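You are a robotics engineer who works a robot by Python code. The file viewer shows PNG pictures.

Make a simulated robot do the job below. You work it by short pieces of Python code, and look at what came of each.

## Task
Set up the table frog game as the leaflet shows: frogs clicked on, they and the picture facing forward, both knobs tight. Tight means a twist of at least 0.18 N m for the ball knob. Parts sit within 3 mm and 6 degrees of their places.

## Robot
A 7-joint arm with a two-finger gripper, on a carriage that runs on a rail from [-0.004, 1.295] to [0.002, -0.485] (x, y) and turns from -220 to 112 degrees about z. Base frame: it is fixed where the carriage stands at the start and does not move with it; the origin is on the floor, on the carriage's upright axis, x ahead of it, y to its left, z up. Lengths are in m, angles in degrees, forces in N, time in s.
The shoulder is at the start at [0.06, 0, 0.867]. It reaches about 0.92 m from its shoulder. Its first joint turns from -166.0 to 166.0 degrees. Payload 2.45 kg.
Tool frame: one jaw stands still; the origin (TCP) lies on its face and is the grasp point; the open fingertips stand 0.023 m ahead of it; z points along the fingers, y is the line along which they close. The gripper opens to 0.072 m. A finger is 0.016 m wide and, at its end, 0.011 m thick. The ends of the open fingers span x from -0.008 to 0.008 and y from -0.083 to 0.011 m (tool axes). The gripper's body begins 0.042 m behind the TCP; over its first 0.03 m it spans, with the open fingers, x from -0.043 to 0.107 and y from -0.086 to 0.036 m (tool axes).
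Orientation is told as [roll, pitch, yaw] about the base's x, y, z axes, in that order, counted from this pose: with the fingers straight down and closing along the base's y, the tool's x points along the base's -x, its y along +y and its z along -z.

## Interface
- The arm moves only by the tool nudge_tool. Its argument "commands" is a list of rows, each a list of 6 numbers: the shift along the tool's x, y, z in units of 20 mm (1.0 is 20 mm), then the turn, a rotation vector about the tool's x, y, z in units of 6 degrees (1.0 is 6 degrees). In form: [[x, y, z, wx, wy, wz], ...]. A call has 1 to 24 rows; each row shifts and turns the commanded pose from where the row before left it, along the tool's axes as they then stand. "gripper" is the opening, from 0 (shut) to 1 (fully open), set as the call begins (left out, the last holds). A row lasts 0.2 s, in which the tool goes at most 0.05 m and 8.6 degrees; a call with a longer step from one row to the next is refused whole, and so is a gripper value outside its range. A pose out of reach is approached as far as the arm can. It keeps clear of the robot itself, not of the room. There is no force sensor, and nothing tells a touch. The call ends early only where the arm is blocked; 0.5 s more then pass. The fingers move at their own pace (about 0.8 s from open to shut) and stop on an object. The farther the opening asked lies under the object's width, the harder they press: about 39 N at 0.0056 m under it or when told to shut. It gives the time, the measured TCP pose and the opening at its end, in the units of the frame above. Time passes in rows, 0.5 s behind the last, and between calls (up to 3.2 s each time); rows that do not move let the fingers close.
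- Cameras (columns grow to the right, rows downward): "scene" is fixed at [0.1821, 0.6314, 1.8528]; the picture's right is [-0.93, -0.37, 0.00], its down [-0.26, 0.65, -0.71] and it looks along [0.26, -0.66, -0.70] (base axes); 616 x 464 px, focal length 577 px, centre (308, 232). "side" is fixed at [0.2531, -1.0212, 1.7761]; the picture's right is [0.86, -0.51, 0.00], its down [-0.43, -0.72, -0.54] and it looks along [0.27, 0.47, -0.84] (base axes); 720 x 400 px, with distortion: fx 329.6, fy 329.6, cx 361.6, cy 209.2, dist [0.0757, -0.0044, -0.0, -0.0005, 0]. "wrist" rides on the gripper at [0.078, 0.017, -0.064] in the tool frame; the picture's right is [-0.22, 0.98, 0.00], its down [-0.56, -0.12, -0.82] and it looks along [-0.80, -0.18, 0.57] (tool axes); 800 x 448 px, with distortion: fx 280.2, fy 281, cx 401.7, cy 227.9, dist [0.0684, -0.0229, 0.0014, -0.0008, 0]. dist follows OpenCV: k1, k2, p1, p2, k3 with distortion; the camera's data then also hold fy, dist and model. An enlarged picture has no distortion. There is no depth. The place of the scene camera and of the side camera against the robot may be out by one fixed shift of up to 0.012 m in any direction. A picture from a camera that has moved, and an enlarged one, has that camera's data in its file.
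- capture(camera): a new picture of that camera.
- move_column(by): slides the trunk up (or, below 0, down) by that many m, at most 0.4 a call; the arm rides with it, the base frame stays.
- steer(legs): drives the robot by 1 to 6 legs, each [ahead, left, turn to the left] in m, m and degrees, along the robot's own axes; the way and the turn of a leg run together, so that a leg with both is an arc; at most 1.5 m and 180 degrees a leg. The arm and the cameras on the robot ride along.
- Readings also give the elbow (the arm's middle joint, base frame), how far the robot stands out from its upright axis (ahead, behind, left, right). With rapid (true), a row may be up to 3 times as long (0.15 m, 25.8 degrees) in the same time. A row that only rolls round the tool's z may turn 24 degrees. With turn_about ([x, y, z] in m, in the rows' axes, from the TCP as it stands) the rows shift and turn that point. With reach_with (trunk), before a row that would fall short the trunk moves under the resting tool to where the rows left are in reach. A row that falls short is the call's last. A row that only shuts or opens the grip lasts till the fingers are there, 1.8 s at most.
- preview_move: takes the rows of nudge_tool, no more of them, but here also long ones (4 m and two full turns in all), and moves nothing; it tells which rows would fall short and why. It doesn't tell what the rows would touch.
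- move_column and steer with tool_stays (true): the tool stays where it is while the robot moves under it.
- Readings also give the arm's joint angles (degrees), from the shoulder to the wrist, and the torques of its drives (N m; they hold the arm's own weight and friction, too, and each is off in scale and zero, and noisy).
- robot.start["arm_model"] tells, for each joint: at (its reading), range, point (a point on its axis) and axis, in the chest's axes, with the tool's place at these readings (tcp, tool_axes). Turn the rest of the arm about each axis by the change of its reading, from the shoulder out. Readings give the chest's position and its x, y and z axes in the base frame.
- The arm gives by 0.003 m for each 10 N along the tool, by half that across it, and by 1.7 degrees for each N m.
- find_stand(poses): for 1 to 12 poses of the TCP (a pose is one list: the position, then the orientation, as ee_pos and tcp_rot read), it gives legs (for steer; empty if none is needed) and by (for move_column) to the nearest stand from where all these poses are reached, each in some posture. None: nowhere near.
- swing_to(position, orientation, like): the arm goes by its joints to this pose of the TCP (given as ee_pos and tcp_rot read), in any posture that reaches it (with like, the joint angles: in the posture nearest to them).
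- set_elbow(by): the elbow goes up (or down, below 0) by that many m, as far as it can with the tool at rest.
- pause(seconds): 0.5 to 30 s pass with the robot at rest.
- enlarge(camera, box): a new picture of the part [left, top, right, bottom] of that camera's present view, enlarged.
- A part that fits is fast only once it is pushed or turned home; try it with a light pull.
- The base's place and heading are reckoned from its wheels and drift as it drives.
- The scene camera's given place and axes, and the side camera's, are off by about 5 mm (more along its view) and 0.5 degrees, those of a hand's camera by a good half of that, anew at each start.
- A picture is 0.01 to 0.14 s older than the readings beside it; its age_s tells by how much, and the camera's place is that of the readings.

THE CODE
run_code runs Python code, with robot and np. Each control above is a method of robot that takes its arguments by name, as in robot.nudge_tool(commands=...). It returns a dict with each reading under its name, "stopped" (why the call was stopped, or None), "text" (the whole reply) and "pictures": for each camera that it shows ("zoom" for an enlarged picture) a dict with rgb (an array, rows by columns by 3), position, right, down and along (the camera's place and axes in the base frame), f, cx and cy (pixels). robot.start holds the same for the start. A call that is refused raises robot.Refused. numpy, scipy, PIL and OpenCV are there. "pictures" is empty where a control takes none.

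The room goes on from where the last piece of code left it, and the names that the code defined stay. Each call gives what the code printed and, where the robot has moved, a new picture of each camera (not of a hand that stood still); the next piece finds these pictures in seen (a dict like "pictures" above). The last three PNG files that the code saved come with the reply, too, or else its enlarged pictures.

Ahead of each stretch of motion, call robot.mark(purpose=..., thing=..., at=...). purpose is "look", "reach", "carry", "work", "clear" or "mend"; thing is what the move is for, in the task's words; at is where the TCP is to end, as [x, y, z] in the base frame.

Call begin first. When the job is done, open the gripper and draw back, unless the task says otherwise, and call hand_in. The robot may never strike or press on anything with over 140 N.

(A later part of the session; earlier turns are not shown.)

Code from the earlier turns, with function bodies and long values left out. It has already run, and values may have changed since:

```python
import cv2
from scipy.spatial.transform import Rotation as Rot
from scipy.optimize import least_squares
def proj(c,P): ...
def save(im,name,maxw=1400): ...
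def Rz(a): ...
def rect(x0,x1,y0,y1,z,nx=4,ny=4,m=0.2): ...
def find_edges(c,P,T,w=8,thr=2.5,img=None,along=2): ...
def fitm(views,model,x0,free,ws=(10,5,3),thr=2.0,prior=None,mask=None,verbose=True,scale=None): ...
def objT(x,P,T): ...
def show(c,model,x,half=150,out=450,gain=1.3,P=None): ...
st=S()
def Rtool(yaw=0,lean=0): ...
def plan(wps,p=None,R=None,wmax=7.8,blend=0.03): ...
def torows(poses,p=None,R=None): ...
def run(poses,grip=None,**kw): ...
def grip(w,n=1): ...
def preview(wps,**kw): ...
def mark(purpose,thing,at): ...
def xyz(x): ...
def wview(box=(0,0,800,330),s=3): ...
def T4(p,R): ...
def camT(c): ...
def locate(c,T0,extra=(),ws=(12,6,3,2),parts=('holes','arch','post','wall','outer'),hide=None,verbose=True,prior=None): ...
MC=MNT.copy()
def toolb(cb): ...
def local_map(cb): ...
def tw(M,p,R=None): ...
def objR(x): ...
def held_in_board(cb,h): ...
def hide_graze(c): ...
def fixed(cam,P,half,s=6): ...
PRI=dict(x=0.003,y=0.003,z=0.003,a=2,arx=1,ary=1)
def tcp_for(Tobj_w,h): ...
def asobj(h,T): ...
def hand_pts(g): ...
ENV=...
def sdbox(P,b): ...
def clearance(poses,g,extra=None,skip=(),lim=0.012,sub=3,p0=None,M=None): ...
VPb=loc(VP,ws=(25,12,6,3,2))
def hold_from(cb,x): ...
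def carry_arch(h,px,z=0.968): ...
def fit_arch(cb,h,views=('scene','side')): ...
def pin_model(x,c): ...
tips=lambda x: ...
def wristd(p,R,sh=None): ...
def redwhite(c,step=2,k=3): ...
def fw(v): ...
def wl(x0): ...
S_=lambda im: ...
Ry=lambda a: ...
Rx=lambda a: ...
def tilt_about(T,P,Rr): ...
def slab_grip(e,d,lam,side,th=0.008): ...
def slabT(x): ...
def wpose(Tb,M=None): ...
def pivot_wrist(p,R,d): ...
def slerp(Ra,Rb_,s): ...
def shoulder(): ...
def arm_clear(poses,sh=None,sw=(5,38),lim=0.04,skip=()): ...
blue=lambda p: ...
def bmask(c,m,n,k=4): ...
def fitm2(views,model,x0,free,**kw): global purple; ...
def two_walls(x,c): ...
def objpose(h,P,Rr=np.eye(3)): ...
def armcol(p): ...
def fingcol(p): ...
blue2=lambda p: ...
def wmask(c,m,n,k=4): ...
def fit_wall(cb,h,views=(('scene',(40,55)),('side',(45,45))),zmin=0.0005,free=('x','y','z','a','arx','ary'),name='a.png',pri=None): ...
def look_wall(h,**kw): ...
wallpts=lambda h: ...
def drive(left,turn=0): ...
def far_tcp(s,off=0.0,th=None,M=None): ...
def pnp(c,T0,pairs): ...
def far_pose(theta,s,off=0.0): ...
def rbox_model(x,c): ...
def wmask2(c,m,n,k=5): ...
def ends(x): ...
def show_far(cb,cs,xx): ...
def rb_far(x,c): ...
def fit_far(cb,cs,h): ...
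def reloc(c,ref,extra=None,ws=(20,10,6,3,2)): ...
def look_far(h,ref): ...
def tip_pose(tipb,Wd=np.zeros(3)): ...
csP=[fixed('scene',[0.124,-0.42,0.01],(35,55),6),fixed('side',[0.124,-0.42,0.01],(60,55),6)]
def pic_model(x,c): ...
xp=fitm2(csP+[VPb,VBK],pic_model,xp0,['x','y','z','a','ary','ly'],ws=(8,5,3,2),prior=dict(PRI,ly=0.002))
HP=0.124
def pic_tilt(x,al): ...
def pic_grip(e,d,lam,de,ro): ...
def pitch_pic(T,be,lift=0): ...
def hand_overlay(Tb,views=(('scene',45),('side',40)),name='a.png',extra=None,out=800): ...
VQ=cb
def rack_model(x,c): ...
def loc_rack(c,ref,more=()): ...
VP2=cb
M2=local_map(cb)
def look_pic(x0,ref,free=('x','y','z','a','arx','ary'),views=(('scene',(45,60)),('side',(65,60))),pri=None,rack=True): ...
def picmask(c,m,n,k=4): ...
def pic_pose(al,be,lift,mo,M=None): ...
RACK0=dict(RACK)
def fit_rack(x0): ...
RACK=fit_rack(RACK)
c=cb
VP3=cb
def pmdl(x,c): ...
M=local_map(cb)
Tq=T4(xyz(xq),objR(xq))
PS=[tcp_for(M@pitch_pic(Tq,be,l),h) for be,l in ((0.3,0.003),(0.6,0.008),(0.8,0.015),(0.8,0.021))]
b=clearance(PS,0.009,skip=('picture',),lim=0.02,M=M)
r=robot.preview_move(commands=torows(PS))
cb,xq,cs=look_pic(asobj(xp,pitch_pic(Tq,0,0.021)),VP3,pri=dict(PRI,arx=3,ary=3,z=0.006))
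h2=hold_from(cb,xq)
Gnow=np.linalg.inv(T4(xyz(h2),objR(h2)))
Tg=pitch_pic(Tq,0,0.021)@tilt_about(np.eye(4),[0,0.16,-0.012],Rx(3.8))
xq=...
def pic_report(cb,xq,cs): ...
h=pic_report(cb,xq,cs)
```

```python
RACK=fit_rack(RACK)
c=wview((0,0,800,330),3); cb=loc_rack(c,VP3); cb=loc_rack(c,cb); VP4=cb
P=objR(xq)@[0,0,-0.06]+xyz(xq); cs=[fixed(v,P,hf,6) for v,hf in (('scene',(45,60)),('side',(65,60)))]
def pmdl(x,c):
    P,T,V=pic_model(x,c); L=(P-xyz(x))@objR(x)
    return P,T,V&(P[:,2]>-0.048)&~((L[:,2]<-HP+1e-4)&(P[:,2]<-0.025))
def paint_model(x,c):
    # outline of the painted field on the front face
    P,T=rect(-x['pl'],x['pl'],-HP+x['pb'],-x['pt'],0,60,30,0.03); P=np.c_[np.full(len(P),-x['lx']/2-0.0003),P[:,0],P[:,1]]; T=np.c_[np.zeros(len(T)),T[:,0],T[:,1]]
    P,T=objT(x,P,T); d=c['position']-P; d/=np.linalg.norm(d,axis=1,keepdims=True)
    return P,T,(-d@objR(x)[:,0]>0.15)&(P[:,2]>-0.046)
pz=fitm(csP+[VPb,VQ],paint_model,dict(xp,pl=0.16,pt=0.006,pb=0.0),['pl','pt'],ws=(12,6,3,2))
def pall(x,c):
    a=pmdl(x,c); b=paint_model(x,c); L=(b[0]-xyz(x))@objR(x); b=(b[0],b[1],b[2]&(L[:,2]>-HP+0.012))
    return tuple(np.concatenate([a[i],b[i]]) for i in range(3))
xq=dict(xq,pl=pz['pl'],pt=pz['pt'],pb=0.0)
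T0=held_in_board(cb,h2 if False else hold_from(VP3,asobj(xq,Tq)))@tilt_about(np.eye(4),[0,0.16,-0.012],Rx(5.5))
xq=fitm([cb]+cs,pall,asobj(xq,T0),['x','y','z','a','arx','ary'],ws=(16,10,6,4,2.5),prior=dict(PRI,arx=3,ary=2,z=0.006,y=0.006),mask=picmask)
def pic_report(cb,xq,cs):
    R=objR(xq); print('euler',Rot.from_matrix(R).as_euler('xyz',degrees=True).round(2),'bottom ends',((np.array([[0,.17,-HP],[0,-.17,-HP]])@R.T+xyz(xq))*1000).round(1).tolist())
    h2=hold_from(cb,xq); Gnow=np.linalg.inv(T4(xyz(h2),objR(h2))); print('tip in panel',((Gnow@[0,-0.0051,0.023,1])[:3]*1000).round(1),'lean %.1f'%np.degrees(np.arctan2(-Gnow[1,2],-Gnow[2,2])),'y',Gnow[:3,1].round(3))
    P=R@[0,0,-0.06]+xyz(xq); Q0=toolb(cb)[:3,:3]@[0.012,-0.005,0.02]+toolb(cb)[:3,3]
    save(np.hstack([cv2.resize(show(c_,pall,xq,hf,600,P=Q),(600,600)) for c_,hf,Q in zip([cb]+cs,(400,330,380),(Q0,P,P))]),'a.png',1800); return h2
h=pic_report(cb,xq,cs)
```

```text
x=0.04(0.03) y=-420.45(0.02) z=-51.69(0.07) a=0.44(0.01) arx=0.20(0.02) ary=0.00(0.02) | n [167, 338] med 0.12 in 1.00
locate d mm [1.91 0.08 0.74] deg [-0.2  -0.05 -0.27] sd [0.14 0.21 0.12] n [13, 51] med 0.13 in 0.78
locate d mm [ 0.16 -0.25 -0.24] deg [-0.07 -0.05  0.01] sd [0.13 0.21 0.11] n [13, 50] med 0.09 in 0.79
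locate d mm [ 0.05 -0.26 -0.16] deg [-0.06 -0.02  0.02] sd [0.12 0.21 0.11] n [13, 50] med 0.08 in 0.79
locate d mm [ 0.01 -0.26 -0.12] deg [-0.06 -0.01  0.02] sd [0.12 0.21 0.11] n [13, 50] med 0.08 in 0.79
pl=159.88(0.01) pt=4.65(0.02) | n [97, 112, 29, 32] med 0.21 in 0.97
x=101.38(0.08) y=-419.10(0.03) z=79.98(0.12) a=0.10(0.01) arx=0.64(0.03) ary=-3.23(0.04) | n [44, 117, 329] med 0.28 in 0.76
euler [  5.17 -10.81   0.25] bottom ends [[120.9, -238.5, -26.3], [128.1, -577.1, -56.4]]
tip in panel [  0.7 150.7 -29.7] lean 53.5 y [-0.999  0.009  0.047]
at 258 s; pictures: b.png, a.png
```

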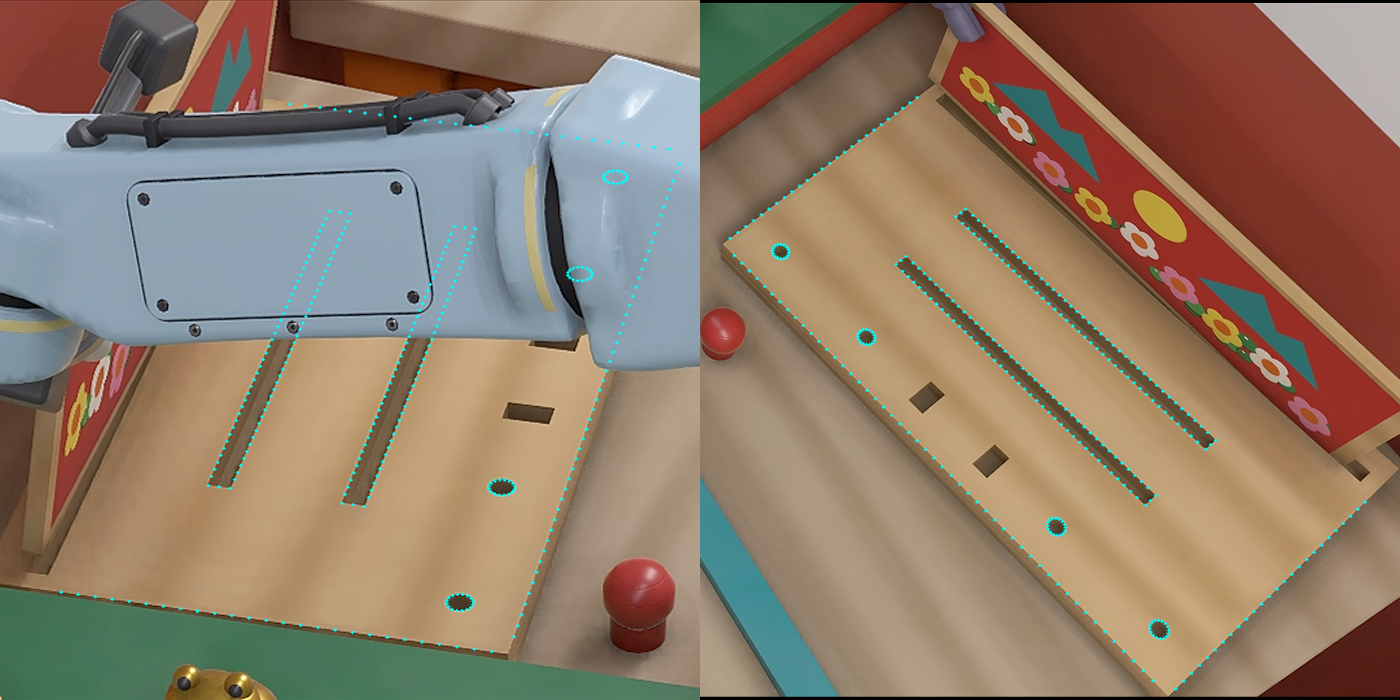

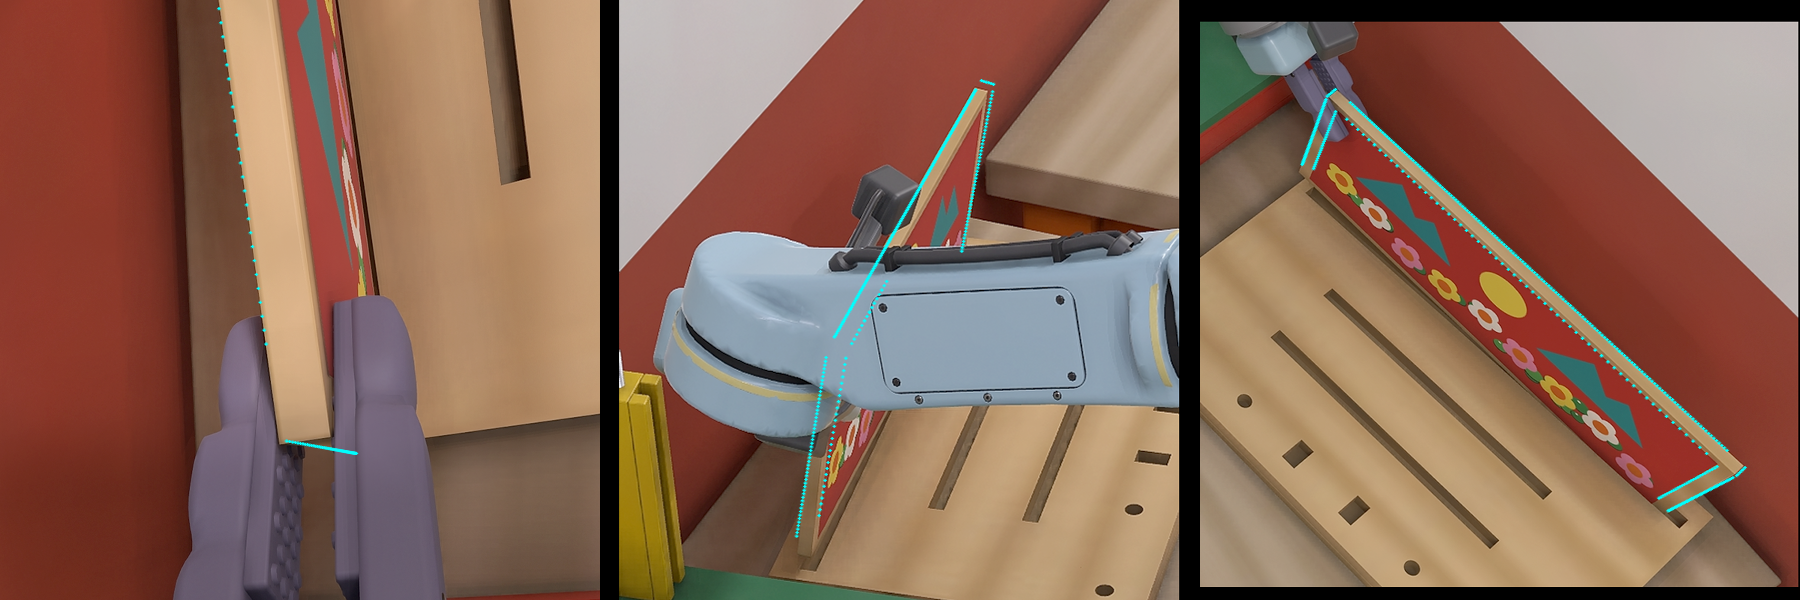

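```python
Pc_=objR(xq)@[0,0,-0.06]+xyz(xq)
def back(c,half,u,v,off): 
    u0,v0=proj(c,Pc_)[0]; k=2*half/600; return (u0-half+(u-off)*k, v0-half+v*k)
obsS={'farTopFront':back(cs[0],330,987,91,600),'nearBotFront':back(cs[0],330,814,559,600)}
obsD={'farTopFront':back(cs[1],380,1732,475,1200),'nearTopFront':back(cs[1],380,1329,97,1200),'nearBotFront':back(cs[1],380,1301,175,1200)}
Lc={'farTopFront':[-.0041,-.17,0],'nearTopFront':[-.0041,.17,0],'nearBotFront':[-.0041,.17,-HP]}
def fpose(v):
    y=dict(xq,x=v[0],y=v[1],z=v[2],arx=v[3],ary=v[4],a=v[5]); res=[]
    for c_,ob in ((cs[0],obsS),(cs[1],obsD)):
        for k,uv in ob.items(): res+=list(proj(c_,objR(y)@Lc[k]+xyz(y))[0]-uv)
    return np.array(res)
r=least_squares(fpose,[xq[k] for k in ('x','y','z','arx','ary','a')],x_scale=[1e-3]*3+[.5]*3); print(r.x,r.fun.round(1))
xq=dict(xq,**dict(zip(('x','y','z','arx','ary','a'),r.x)))
xq=fitm(cs,pall,xq,['x','y','z','a','arx','ary'],ws=(5,3,2.5),prior=PRI,mask=picmask)
h=pic_report(cb,xq,cs)
```

```text
[ 0.1058 -0.4181  0.0739  0.0985 -0.1278 -0.3033] [ 2.5  0.2 -2.   1.5  3.5  0.3  0.4  0.5 -3.6 -1.4]
x=106.72(0.07) y=-417.94(0.03) z=72.70(0.11) a=-0.10(0.01) arx=0.27(0.02) ary=-0.17(0.04) | n [157, 337] med 0.10 in 0.99
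euler [ 4.79 -7.74  0.31] bottom ends [[120.5, -238.1, -35.7], [126.1, -576.9, -63.8]]
tip in panel [ -2.6 150.4 -20.7] lean 53.1 y [-1.     0.005 -0.006]
at 258 s; pictures: a.png
```

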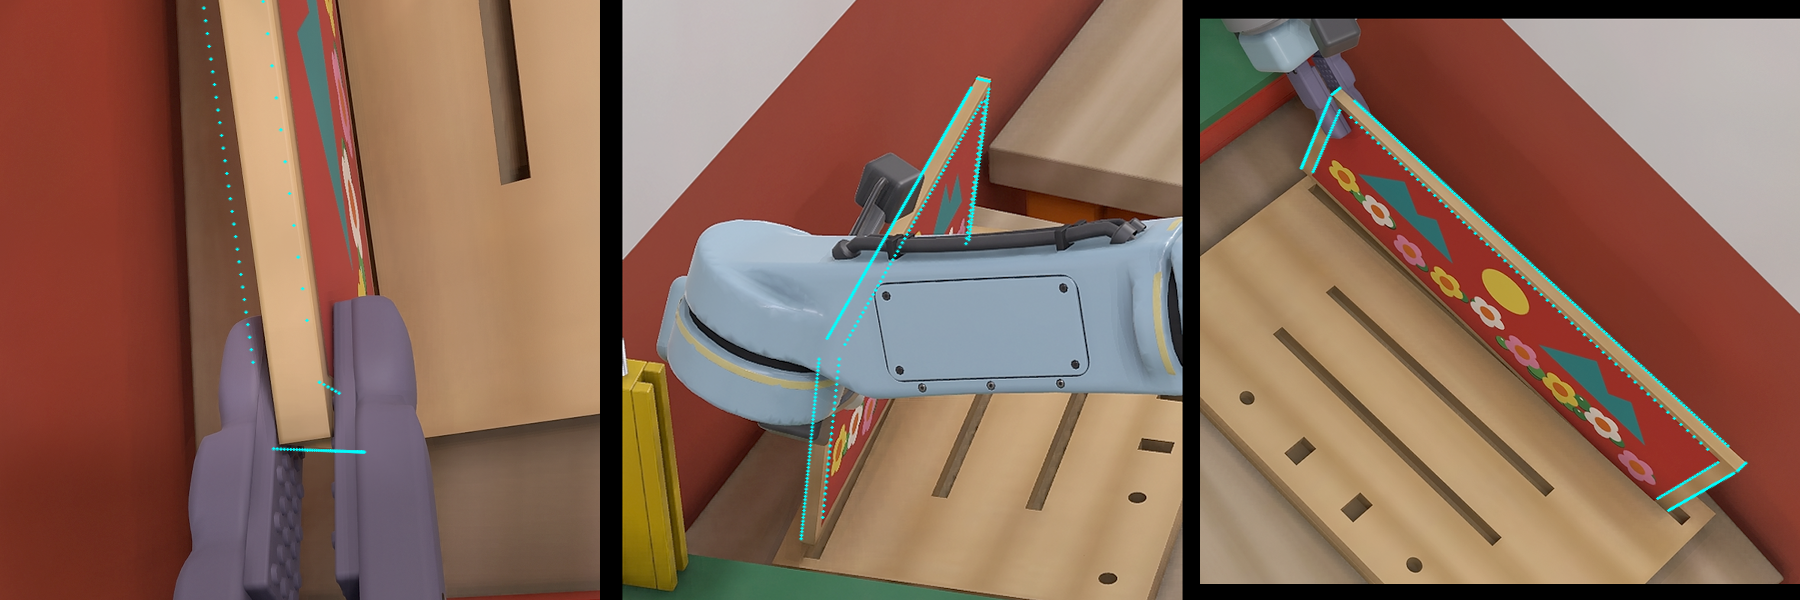

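```python
ZF=-0.0628; PADL=np.array([0,0.160,-0.012])
def pic_T(X286,yaw,tilt,Yfar,pitch):
    """panel pose with its rear bottom corner on the slot floor; X286: mid plane at Y=-286, z=-57"""
    Rp=Rz(yaw)@Ry(-tilt); Rr=Rp@Rx(pitch)
    O=np.array([X286,-0.286,-0.057]); a_=Rp[:,1]; up=Rp[:,2]
    C=O+up*((ZF+0.057)/up[2]); C=C+a_*((Yfar-C[1])/a_[1])
    return T4(C-Rr@[0,-0.17,-HP],Rr),Rp
def tool_on(par,lamw):
    T,Rp=pic_T(*par); R=Rp@Rtool(90,-lamw); return T4((T@np.r_[PADL,1])[:3]-R@PT_,R)
Tq=T4(xyz(xq),objR(xq)); fc=(Tq@[0,-.17,-HP,1])[:3]; nrm=objR(xq)[:,0]
Xq=(nrm@xyz(xq)-nrm[1]*(-0.286)-nrm[2]*(-0.057))/nrm[0]; yw=np.degrees(np.arctan2(nrm[1],nrm[0])); tl=np.degrees(np.arcsin(nrm[2]))
par0=(Xq,yw,tl,fc[1],4.79); print(par0,fc); print((pic_T(*par0)[0]-Tq).round(4))
Gq=np.linalg.inv(T4(xyz(h),objR(h))); PT_=(np.linalg.inv(Gq)@np.r_[PADL,1])[:3]; PT_[1]=-0.0051; print('pad in tool',PT_)
Ta=tool_on(par0,48.3); Mrel=T4(st.p,st.R)@np.linalg.inv(Ta); print('map',(tw(Mrel,[0.12,-0.27,0.05])[0]-tw(M2,[0.12,-0.27,0.05])[0])*1000,Rot.from_matrix(Mrel[:3,:3]).as_euler('xyz',degrees=True))
KEY=[(par0,48.3),((Xq-0.002,yw+0.3,7.4,fc[1],3.4),47.8),((Xq-0.006,yw+1.1,6.8,fc[1]+0.001,2.5),46.5),((0.103,4.3,5.5,fc[1]+0.010,2.3),44),((0.103,4.5,5.5,fc[1]+0.031,2.3),44),((0.103,4.5,5.5,fc[1]+0.032,2.0),44)]
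wps=[wpose(tool_on(*k),Mrel)+(0.005,) for k in KEY[1:]]
ps=plan(wps,blend=0.003); b=clearance(ps,0.009,skip=('picture',),lim=0.02,M=Mrel); arm_clear(ps); r=preview(wps,blend=0.003)
Tn,_=pic_T(*KEY[-1][0]); print('ends',((np.array([[0,.17,-HP],[0,-.17,-HP],[0,0,0]])@Tn[:3,:3].T+Tn[:3,3])*1000).round(1))
for e,d,lam in ((0.05,0.028,36),(0.055,0.03,35),(0.06,0.03,33),(0.065,0.03,32),(0.045,0.024,40)):
    G=slab_grip(e,d,lam,90,0.0082); p,R=wpose(Tn@G,Mrel); Hh=hand_pts(0.009)
    print(e,d,lam,'%.4f'%wristd(p,R,shoulder()),{k:round(float(sdbox(Hh[k]@G[:3,:3].T+G[:3,3],(-.0041,.0041,-.17,.17,-HP,0)).min())*1000,1) for k in ('body','box')})
```

```text
(np.float64(0.12364652615985126), np.float64(0.30784649562385763), np.float64(7.744947472641835), np.float64(-0.5768833661617208), 4.79) [ 0.1261 -0.5769 -0.0638]
[[ 0.      0.     -0.     -0.0001]
 [ 0.      0.      0.0001  0.    ]
 [-0.     -0.0001  0.      0.001 ]
 [ 0.      0.      0.      0.    ]]
pad in tool [ 0.0012 -0.0051  0.0101]
map [ 0.4305 -0.0449 -1.1278] [-0.4345 -0.3838  7.713 ]
clearance: body-pillarL -3.6@5, body-studL 14.8@5 | rows 12
arm: all > 40 mm | max wrist 0.7284
12 rows: every row is in reach
ends [[  96.1 -206.2  -51. ]
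 [ 123.9 -544.9  -62.8]
 [  98.5 -380.8   66.5]]
0.05 0.028 36 0.7346 {'body': 12.2, 'box': 4.2}
0.055 0.03 35 0.7338 {'body': 11.2, 'box': 3.5}
0.06 0.03 33 0.7339 {'body': 13.1, 'box': 6.1}
0.065 0.03 32 0.7331 {'body': 14.0, 'box': 7.4}
0.045 0.024 40 0.7327 {'body': 12.3, 'box': 2.7}
at 258 s; pictures: scene, wrist, side
```

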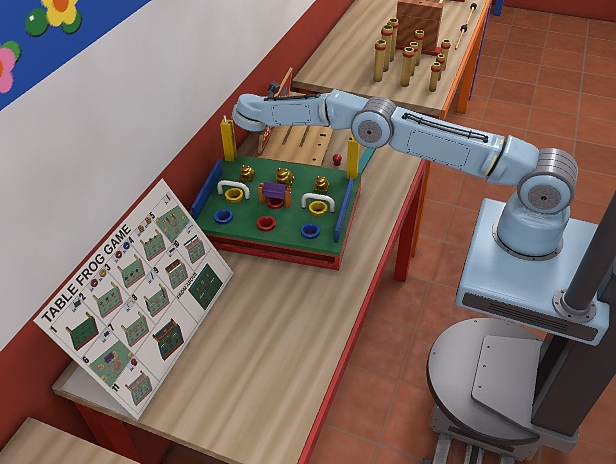

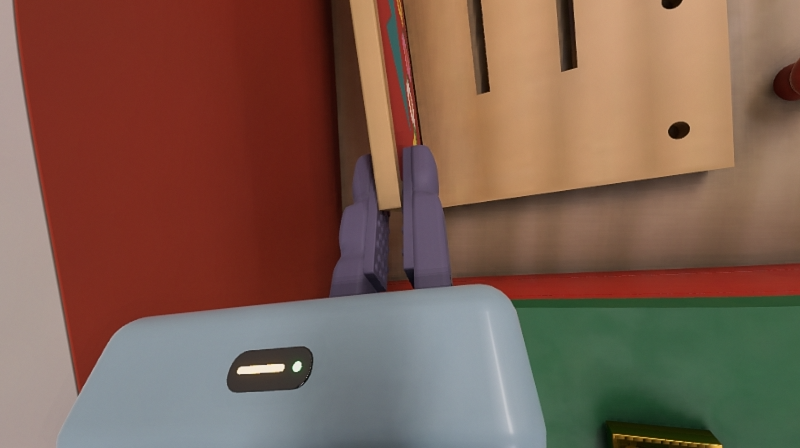

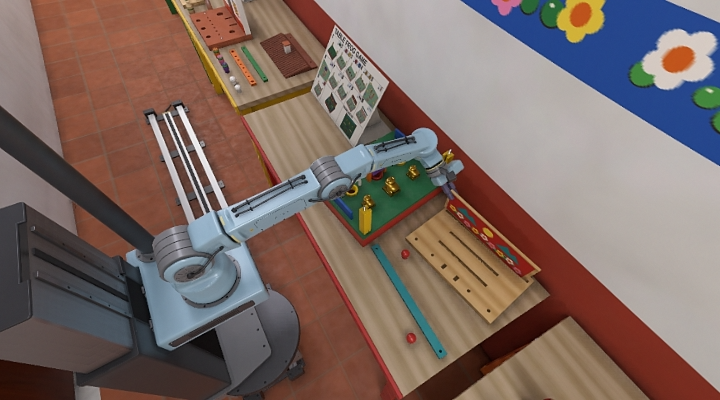

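```python
Yf=fc[1]
KEY=[(par0,48.3),((Xq-0.002,yw+0.1,7.6,Yf,3.5),46.5),((Xq-0.008,yw+0.9,7.2,Yf,2.6),43),((0.103,3.5,6.2,Yf+0.005,2.35),39),((0.1028,4.5,6.0,Yf+0.016,2.35),39),((0.1028,4.5,6.0,Yf+0.032,2.35),39),((0.1028,4.5,6.0,Yf+0.032,2.1),39)]
wps=[wpose(tool_on(*k),Mrel)+(0.005,) for k in KEY[1:]]
ps=plan(wps,blend=0.003,wmax=2.5); b=clearance(ps,0.009,skip=('picture',),lim=0.02,M=Mrel); arm_clear(ps); r=preview(wps,blend=0.003,wmax=2.5)
print([round(wristd(*q,shoulder()),4) for q in ps])
```

```text
clearance: body-pillarL 2.7@6, body-studL 15.5@2 | rows 12
arm: all > 40 mm | max wrist 0.7283
12 rows: every row is in reach
[np.float64(0.7283), np.float64(0.727), np.float64(0.7235), np.float64(0.7187), np.float64(0.7133), np.float64(0.7082), np.float64(0.7055), np.float64(0.7035), np.float64(0.7024), np.float64(0.7013), np.float64(0.7003), np.float64(0.7)]
at 258 s; pictures: scene, wrist, side
```

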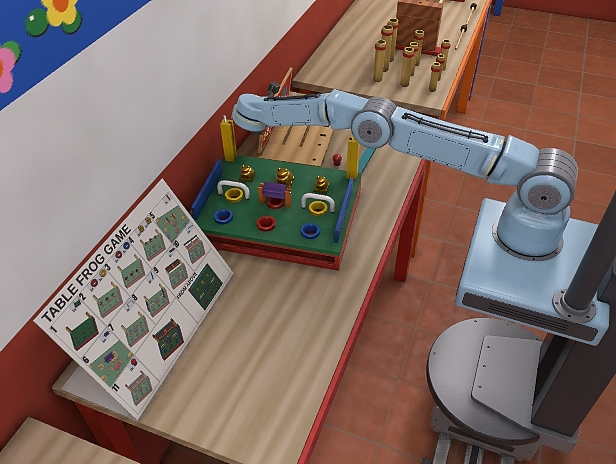

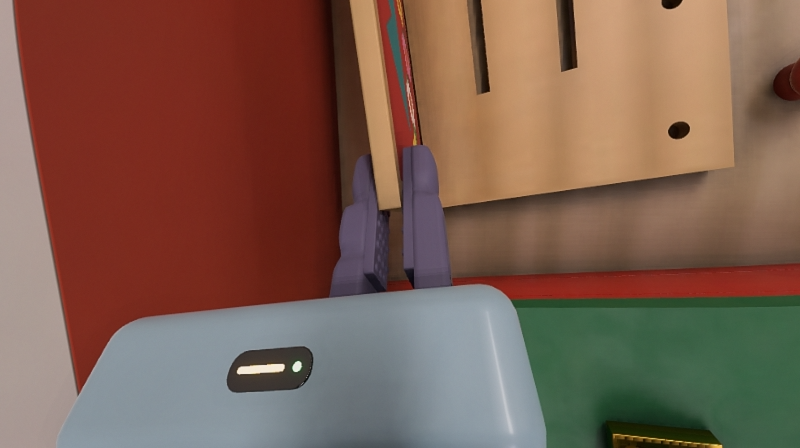

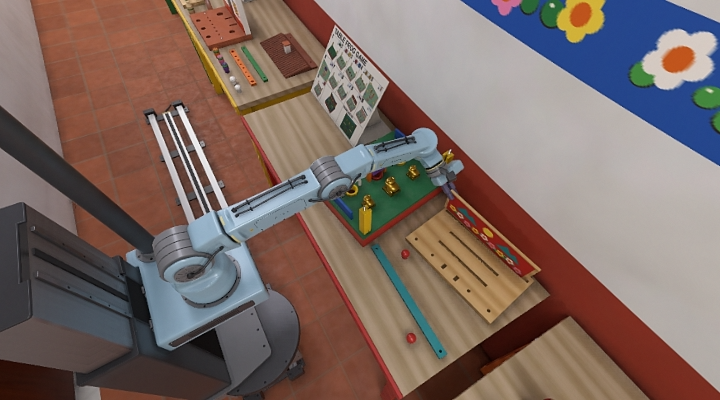

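```python
KEY=[(par0,48.3),((Xq-0.002,yw+0.1,7.6,Yf,3.5),46),((Xq-0.008,yw+0.9,7.2,Yf,2.6),42),((0.103,3.5,6.4,Yf+0.002,2.35),36)]
wps=[wpose(tool_on(*k),Mrel)+(0.005,) for k in KEY[1:]]
ps=plan(wps,blend=0.003,wmax=2.5); b=clearance(ps,0.009,skip=('picture',),lim=0.02,M=Mrel); r=preview(wps,blend=0.003,wmax=2.5)
assert min(v[0] for v in b.values())>0.0045 and 'every row' in r['text']
mark('work','picture',ps[-1][0])
run(ps); print(st.last['joint torques'])
def corners_fit(x0,cs):
    best=None
    for dp in (0,-0.7,0.7):
        for dz in (0,):
            xi=asobj(x0,T4(xyz(x0),objR(x0))@tilt_about(np.eye(4),[0,0.16,-0.012],Rx(dp)))
            x=fitm(cs,pall,xi,['x','y','z','a','arx','ary'],ws=(12,7,4,2.5),prior=dict(PRI,arx=2,ary=2),mask=picmask,verbose=False); sc=0
            for c_ in cs:
                o=pall(x,c_); ok,m,n=find_edges(c_,o[0],o[1],2.5,2.0); ok&=o[2]; sc+=(np.abs(((proj(c_,o[0])-m)*n).sum(1))[ok]<0.6).sum()
            if best is None or sc>best[0]: best=(sc,x)
    print('score',best[0]); return best[1]
def see_pic(Tguess,views=(('scene',(45,60)),('side',(65,60)))):
    x0=asobj(xq,Tguess); P=objR(x0)@[0,0,-0.06]+xyz(x0); cs=[fixed(v,P,hf,6) for v,hf in views]
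    x=corners_fit(x0,cs); R=objR(x); print('centre',(xyz(x)*1000).round(1),'euler',Rot.from_matrix(R).as_euler('xyz',degrees=True).round(2),'bottom ends',((np.array([[0,.17,-HP],[0,-.17,-HP]])@R.T+xyz(x))*1000).round(1).tolist())
    save(np.hstack([cv2.resize(show(c_,pall,x,hf,800,P=P),(800,800)) for c_,hf in zip(cs,(330,380))]),'a.png',1600); return x,cs
xq,cs=see_pic(pic_T(0.104,2.7,7,Yf+0.002,2.35)[0])
```

```text
clearance: body-pillarL 5.9@2, body-studL 15.6@2 | rows 7
7 rows: every row is in reach
t=260.1 tcp [ 0.8072 -0.6131  0.8955] [-9.6, 36.8, 95.6] err mm [0.3 1.  0.5] deg [0.8 0.7 0.5] grip 0.0081 q [7.8, 69.5, 17.4, 44.3, -79.7, 74.1, -96.7] chest [0.0016, -0.4835, 1.0189] 
[0.95, -35.69, 0.99, -6.74, -0.37, 0.33, -0.09]
score 459
centre [  97.  -410.4   71. ] euler [ 1.5  -7.95  3.34] bottom ends [[103.4, -236.6, -47.4], [124.4, -575.8, -56.2]]
at 260 s; pictures: scene, wrist, side, a.png
```

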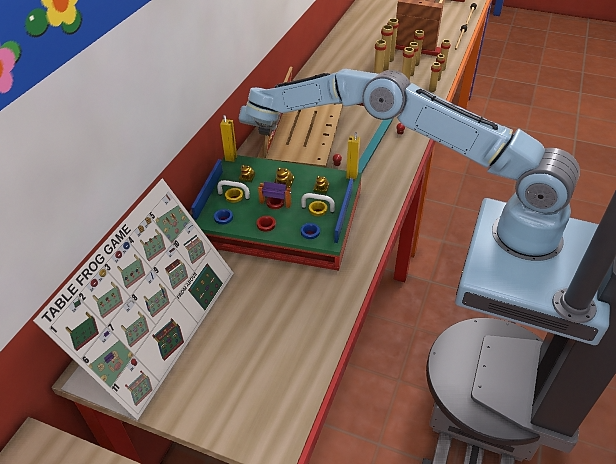

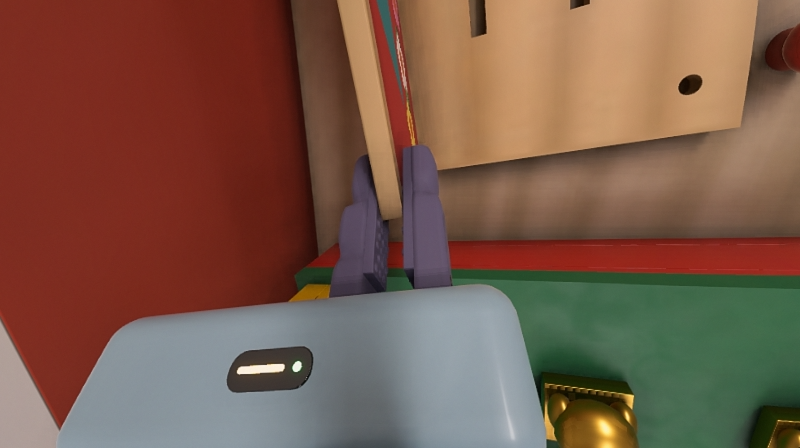

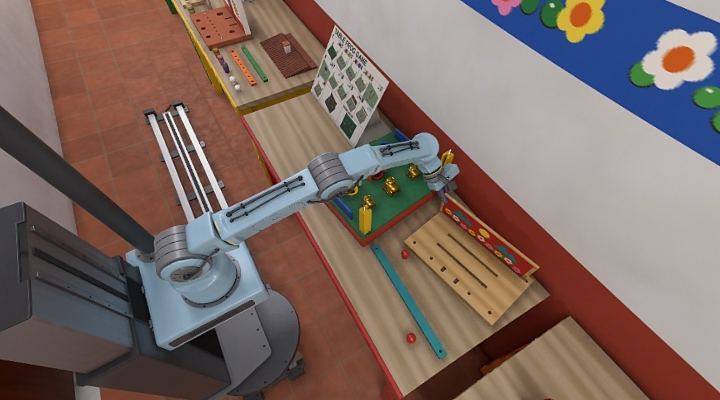

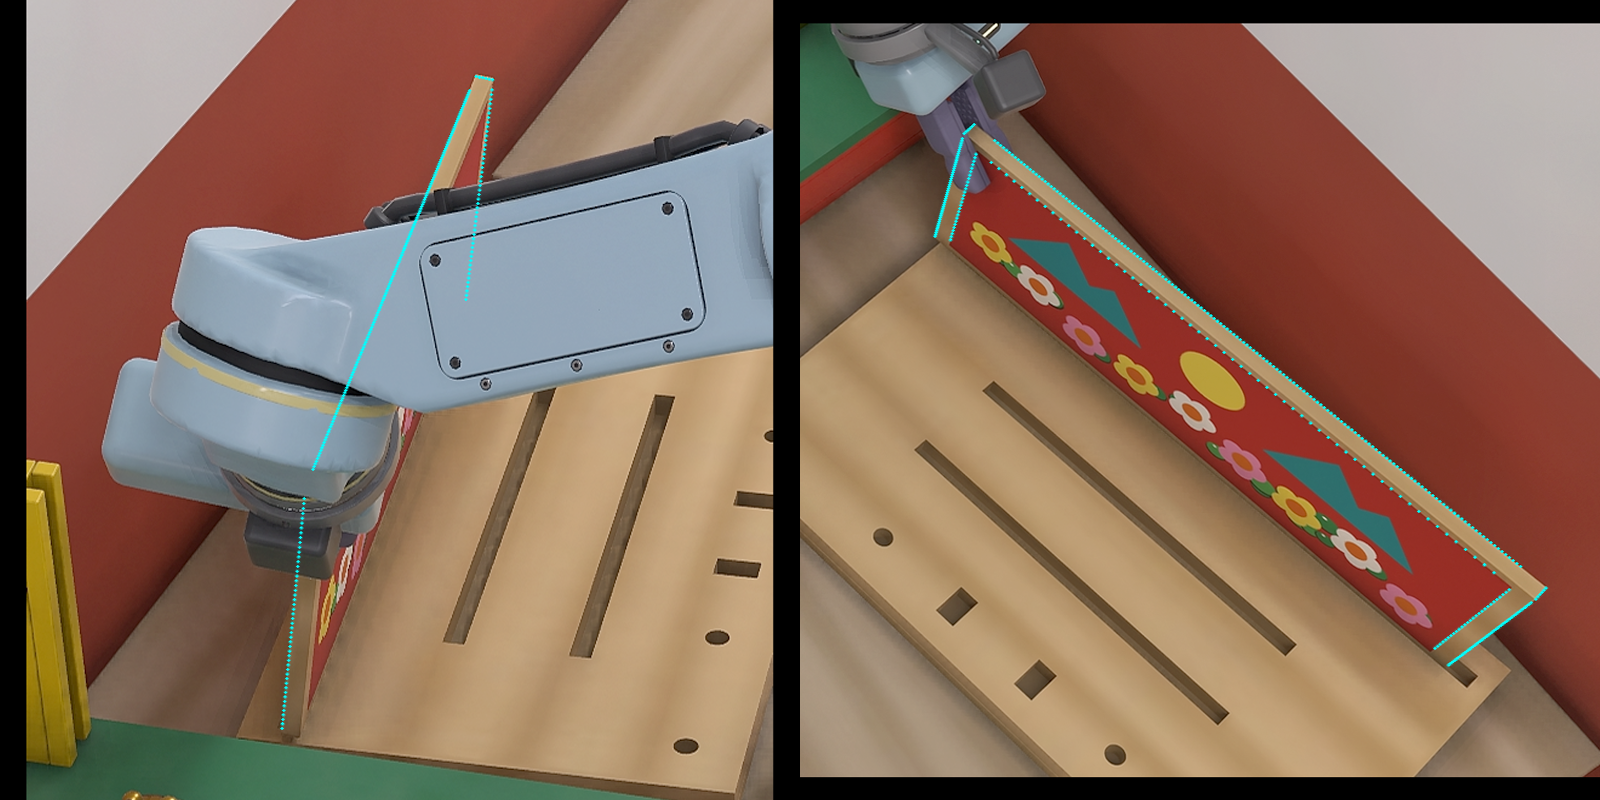

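```python
def rack_guess(x):
    n=objR(x)[:,0]; ya=np.degrees(np.arctan2(n[1],n[0])); C=objR(x)@[0,0,-HP+0.008]+xyz(x); return ya,C
ya,C=rack_guess(xq); best=None
csR=[fixed('scene',[0.03,-0.42,-0.05],(50,48),6),fixed('side',[0.03,-0.42,-0.05],(72,68),6)]
def fit_rack2(csR,ya,C,ys):
    best=None
    for y0 in ys:
        a_=Rz(ya); Cc=C+a_[:,1]*((y0+0.124*np.sin(np.radians(ya))-C[1])/a_[1,1]); O=Cc-0.124*a_[:,0]
        x=fitm(csR,rack_model,dict(RACK0,x=O[0],y=O[1],a=ya),['x','y','a'],ws=(14,8,5,3,2),mask=picmask,verbose=False); sc=0
        for c_ in csR:
            o=rack_model(x,c_); ok,m,n=find_edges(c_,o[0],o[1],2.5,2.0); ok&=o[2]; sc+=(np.abs(((proj(c_,o[0])-m)*n).sum(1))[ok]<0.6).sum()
        if best is None or sc>best[0]: best=(sc,x)
    x=best[1]; print('rack',best[0],(xyz(x)*1000).round(1),round(x['a'],2))
    save(np.hstack([cv2.resize(show(c,rack_model,x,hf,700,P=[0.03,-0.42,-0.05]),(700,700)) for c,hf in zip(csR,(280,400))]),'b.png',1600); return x
RACK=fit_rack2(csR,ya,C,(-0.432,-0.427,-0.422))
kn=np.array([-0.1088,-0.2861,-0.05]); print('knob gap',(RACK['x0']-((kn-xyz(RACK))@objR(RACK))[0]-0.0135)*1000)
c=wview((0,0,800,448),3); cb=reloc(c,VQ,extra=[(rack_model,RACK)]); cb=locate(c,camT(cb),[(rack_model,RACK)],ws=(6,4,2),hide=hide_graze(cb)); VP5=cb
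xq=fitm([cb]+cs,pall,xq,['x','y','z','a','arx','ary'],ws=(8,5,3,2.5),prior=PRI,mask=picmask); h=pic_report(cb,xq,cs)
```

```text
rack 633 [  -7.8 -424.5  -51.3] 2.64
knob gap 15.043686483210651
locate d mm [ 0.07  1.25 -1.37] deg [-0.07 -0.12 -0.13] sd [0.06 0.13 0.05] n [21, 63] med 0.09 in 1.00
locate d mm [ 0.  0. -0.] deg [ 0. -0. -0.] sd [0.06 0.13 0.05] n [21, 63] med 0.09 in 1.00
x=96.89(0.03) y=-410.42(0.03) z=71.12(0.05) a=0.68(0.01) arx=-0.76(0.02) ary=-1.00(0.02) | n [27, 90, 339] med 0.09 in 0.99
euler [ 1.5  -8.02  3.35] bottom ends [[103.4, -236.6, -47.2], [124.5, -575.8, -56.0]]
tip in panel [ -0.1 152.9 -24.5] lean 38.6 y [-1.     0.003  0.004]
at 260 s; pictures: b.png, a.png
```

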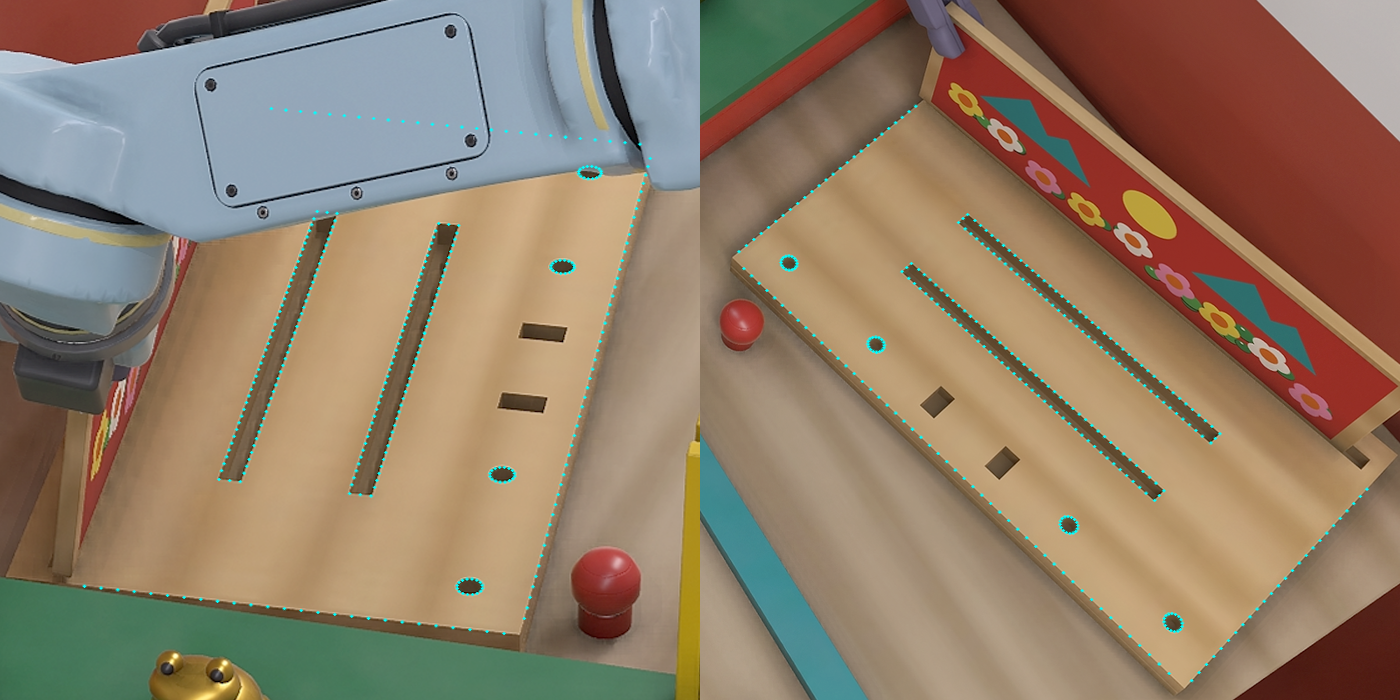

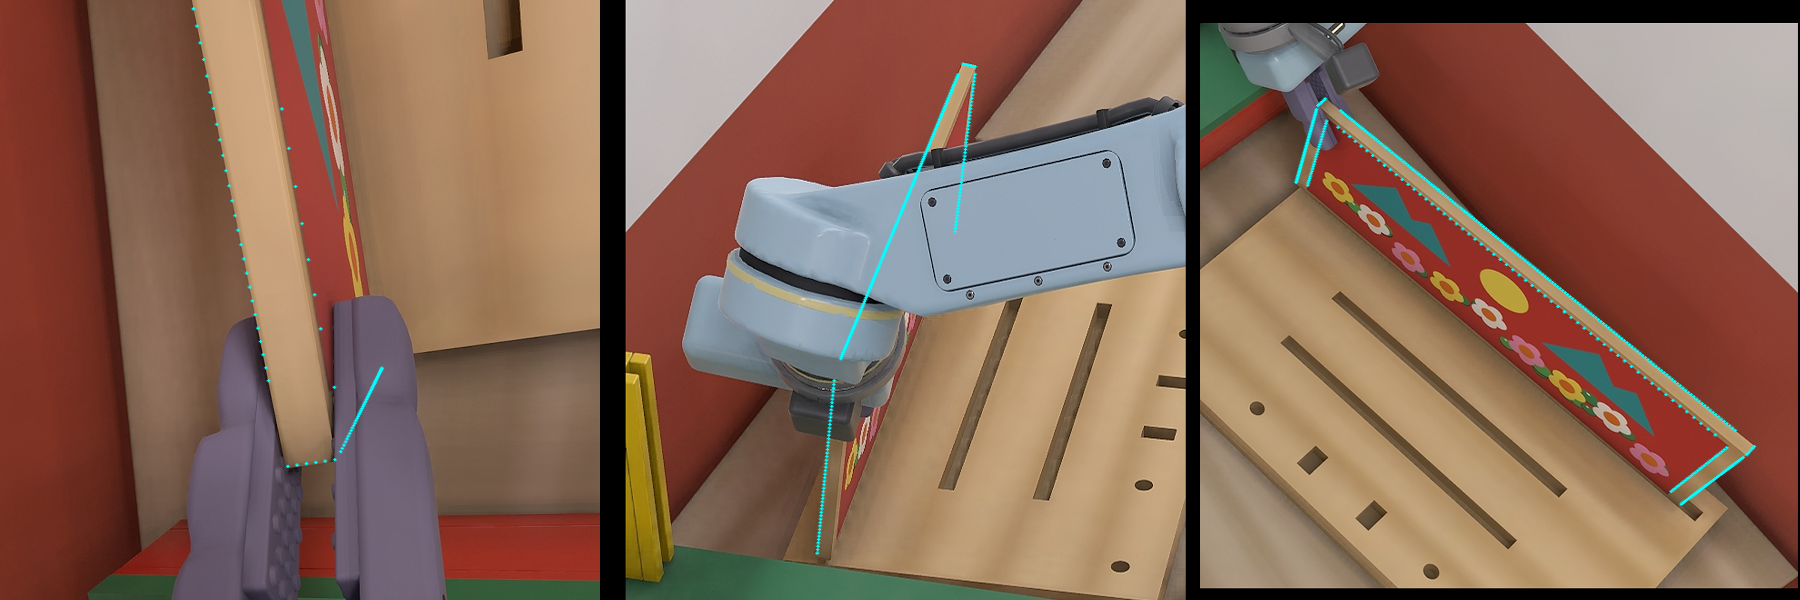

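```python
M=local_map(cb); Tq=T4(xyz(xq),objR(xq)); padw=tw(M,(Tq@np.r_[PADL,1])[:3])[0]; nw=M[:3,:3]@objR(xq)[:,0]; upw=M[:3,:3]@objR(xq)[:,2]
def about_pad(be,dz):
    Rr=Rot.from_rotvec(-np.radians(be)*nw).as_matrix(); return padw+Rr@(st.p-padw)+dz*upw,Rr@st.R
PS=[about_pad(1.2,-0.0015),about_pad(2.4,-0.0035),about_pad(3.2,-0.0052)]
b=clearance(PS,0.009,skip=('picture',),lim=0.02,M=M); r=robot.preview_move(commands=torows(PS)); print(r['text'][:100],[round(wristd(*q,shoulder()),4) for q in PS])
assert min(v[0] for v in b.values())>0.004 and 'every row' in r['text']
run(PS); print(st.last['joint torques'])
def look3(Tguess,ref,refit_rack=True):
    global RACK
    x,cs=see_pic(Tguess)
    if refit_rack:
        csR=[fixed('scene',[0.03,-0.42,-0.05],(50,48),6),fixed('side',[0.03,-0.42,-0.05],(72,68),6)]
        RACK=fitm(csR,rack_model,RACK,['x','y','a'],ws=(14,8,5,3,2),mask=picmask)
    c=wview((0,0,800,448),3); cb=reloc(c,ref,extra=[(rack_model,RACK)]); cb=locate(c,camT(cb),[(rack_model,RACK)],ws=(6,4,2),hide=hide_graze(cb))
    x=fitm([cb]+cs,pall,x,['x','y','z','a','arx','ary'],ws=(8,5,3,2.5),prior=PRI,mask=picmask); h=pic_report(cb,x,cs)
    Pe=np.array([[-.0041,.17,-HP],[-.0041,-.17,-HP]])@objR(x).T+xyz(x); print('front-face bottom corners in rack frame',(((Pe-xyz(RACK))@objR(RACK))*1000).round(1).tolist(),'slot 119.2..128.8')
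    return cb,x,cs,h
cb,xq,cs,h=look3(T4([0,0,-0.0042],np.eye(3))@Tq@tilt_about(np.eye(4),PADL,Rx(-1.5)),VP5)
```

```text
clearance: body-pillarL 5.1@3 | rows 3
every row is in reach [np.float64(0.7078), np.float64(0.7075), np.float64(0.7074)]
t=261.0 tcp [ 0.8075 -0.6144  0.8913] [-9.1, 39.4, 95.5] err mm [ 0.1 -0.9  1.8] deg [0.2 0.1 0.1] grip 0.0081 q [6.7, 70.2, 15.6, 44.0, -81.0, 74.7, -95.6] chest [0.0013, -0.4835, 1.019] 
[-0.73, -34.22, 1.26, -6.23, -0.43, -0.18, 0.08]
score 483
centre [  94.8 -411.3   71.4] euler [ 0.03 -7.01  3.19] bottom ends [[100.5, -240.7, -51.6], [119.4, -580.1, -51.8]]
x=-7.85(0.01) y=-424.53(0.02) a=2.64(0.01) | n [271, 338] med 0.19 in 1.00
locate d mm [ 1.19  0.47 -0.13] deg [-0.07 -0.07  0.15] sd [0.06 0.12 0.05] n [17, 67] med 0.12 in 1.00
locate d mm [-0.   -0.01 -0.  ] deg [-0. -0.  0.] sd [0.06 0.12 0.05] n [17, 67] med 0.12 in 1.00
x=94.96(0.03) y=-411.28(0.02) z=71.23(0.05) a=-0.20(0.01) arx=-0.71(0.02) ary=1.13(0.02) | n [27, 105, 340] med 0.10 in 0.98
euler [ 0.01 -6.88  3.16] bottom ends [[100.4, -240.7, -51.8], [119.2, -580.2, -51.9]]
tip in panel [  0.  152.9 -24.3] lean 39.5 y [-1.     0.004 -0.005]
front-face bottom corners in rack frame [[112.6, 178.6, -1.0], [115.7, -161.4, -1.1]] slot 119.2..128.8
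at 261 s; pictures: scene, wrist, side, a.png
```

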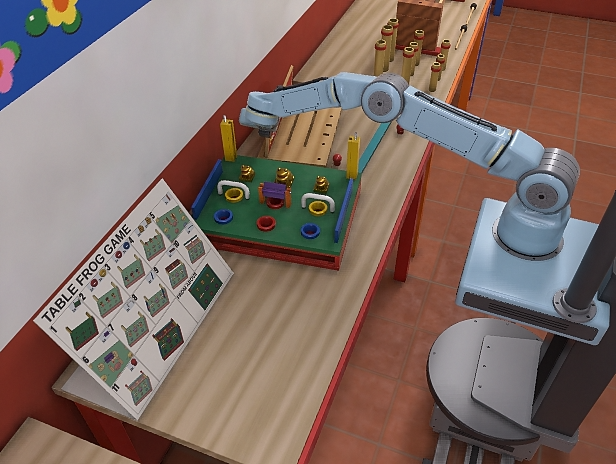

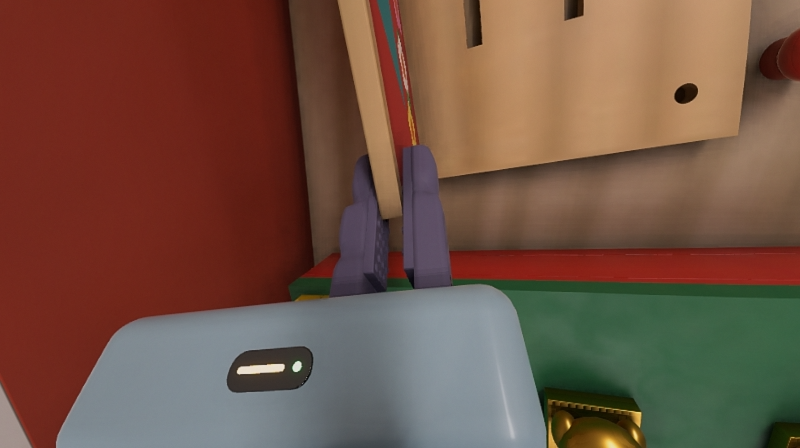

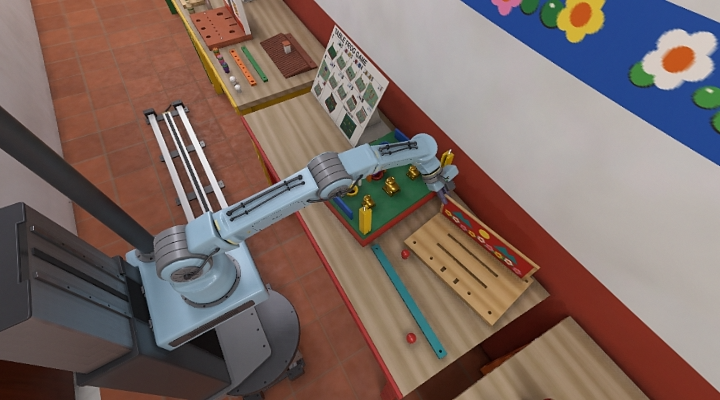

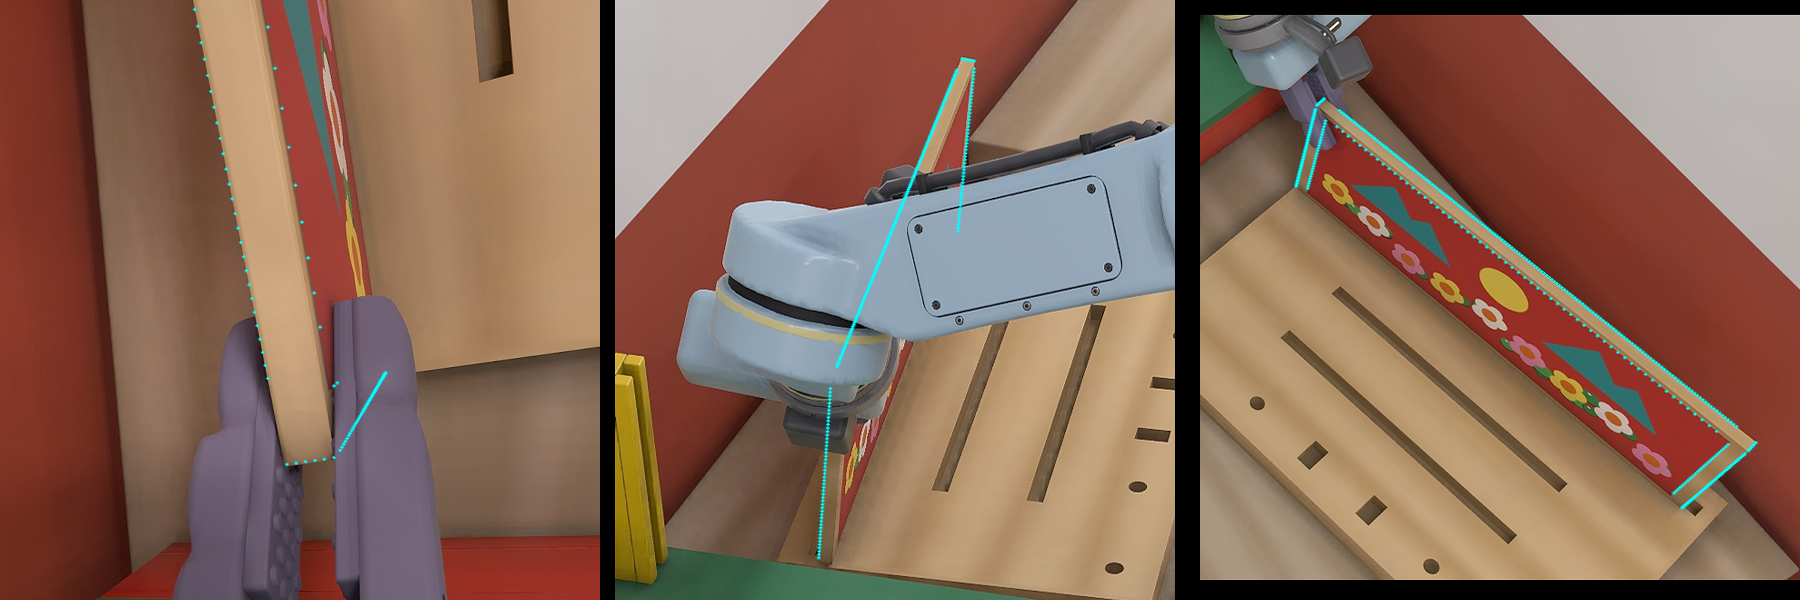

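```python
HP=0.123; VP6=cb
xq=dict(xq,hv=HP)
M=local_map(cb); Tq=T4(xyz(xq),objR(xq)); TR=T4(xyz(RACK),objR(RACK)); hT=T4(xyz(h),objR(h))
ENV['rack']=(-0.085,0.146,-0.61,-0.237,-0.07,-0.0513); ENV.pop('picture',None)
def on_rack(xr,yr,yaw,tilt,lift):
    """panel standing on the rack top; (xr,yr) bottom centre in rack frame; front end raised by lift"""
    Rr=Rz(yaw)@Ry(-tilt); T=TR@T4(np.array([xr,yr,0.0041*abs(np.sin(np.radians(tilt)))])+Rr@[0,0,HP],Rr); return T4([0,0,lift],np.eye(3))@T
Lq=np.linalg.inv(TR)@Tq; b0=(Lq@[0,0,-HP,1])[:3]; print(b0)
T0=on_rack(b0[0],b0[1],0.52,6.88,0); Mfix=Tq@np.linalg.inv(T0); print('mismatch',((Tq-T0)[:3,3]*1000).round(2))
KEY=[(b0[0]-0.004,b0[1],0.4,6.6,0.005),(0.07,b0[1]+0.006,-0.3,2.5,0.007),(0.0,0.030,-0.5,-0.3,0.007),(-0.0125,0.033,-0.3,-0.2,0.005),(-0.0125,0.033,0,0,0.0012)]
wps=[tcp_for(M@on_rack(*k),h)+(s,) for k,s in zip(KEY,(0.005,0.016,0.018,0.012,0.004))]
ps=plan(wps,blend=0.008,wmax=3); b=clearance(ps,0.009,lim=0.02,M=M); arm_clear(ps); r=preview(wps,blend=0.008,wmax=3)
assert min(v[0] for v in b.values())>0.0035 and 'every row' in r['text']
mark('carry','picture',ps[-1][0])
run(ps); print(st.last['joint torques'])
cb,xq,cs,h=look3(on_rack(-0.0125,0.033,0,0,0),VP6)
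```

```text
[0.1181 0.0087 0.0004]
mismatch [-0.01 -0.03 -0.08]
clearance: body-pillarL 7.3@1 | rows 11
arm: all > 40 mm | max wrist 0.7069
11 rows: every row is in reach
t=263.4 tcp [ 0.691  -0.6103  0.8931] [0.1, 39.9, 100.9] err mm [1.2 0.9 0.7] deg [ 0.1  0.2 -0.1] grip 0.0081 q [9.6, 53.9, 14.6, 81.1, -84.0, 68.4, -78.3] chest [0.0012, -0.4827, 1.0182] 
[0.49, -30.88, 1.11, -6.9, -0.45, 0.28, 0.11]
score 368
centre [ -20.1 -391.3   72.7] euler [-0.1   0.2   3.01] bottom ends [[-29.5, -221.8, -50.6], [-11.6, -561.3, -50.0]]
x=-7.88(0.01) y=-424.53(0.02) a=2.63(0.01) | n [147, 229] med 0.16 in 0.95
locate d mm [ 0.58 -1.42 -0.18] deg [ 0.05 -0.02  0.03] sd [0.07 0.08 0.04] n [39, 61] med 0.08 in 0.98
locate d mm [ 0.01 -0.01 -0.  ] deg [-0. -0.  0.] sd [0.07 0.08 0.04] n [39, 61] med 0.08 in 0.98
x=-20.15(0.03) y=-391.35(0.03) z=72.71(0.06) a=0.38(0.01) arx=-0.80(0.02) ary=0.19(0.03) | n [30, 58, 329] med 0.14 in 0.99
euler [-0.1   0.19  3.01] bottom ends [[-29.5, -221.8, -50.6], [-11.6, -561.3, -50.0]]
tip in panel [  0.  152.4 -24.7] lean 39.6 y [-1.     0.01  -0.005]
front-face bottom corners in rack frame [[-16.4, 203.5, 0.7], [-14.1, -136.5, 1.3]] slot 119.2..128.8
at 263 s; pictures: scene, wrist, side, a.png
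```

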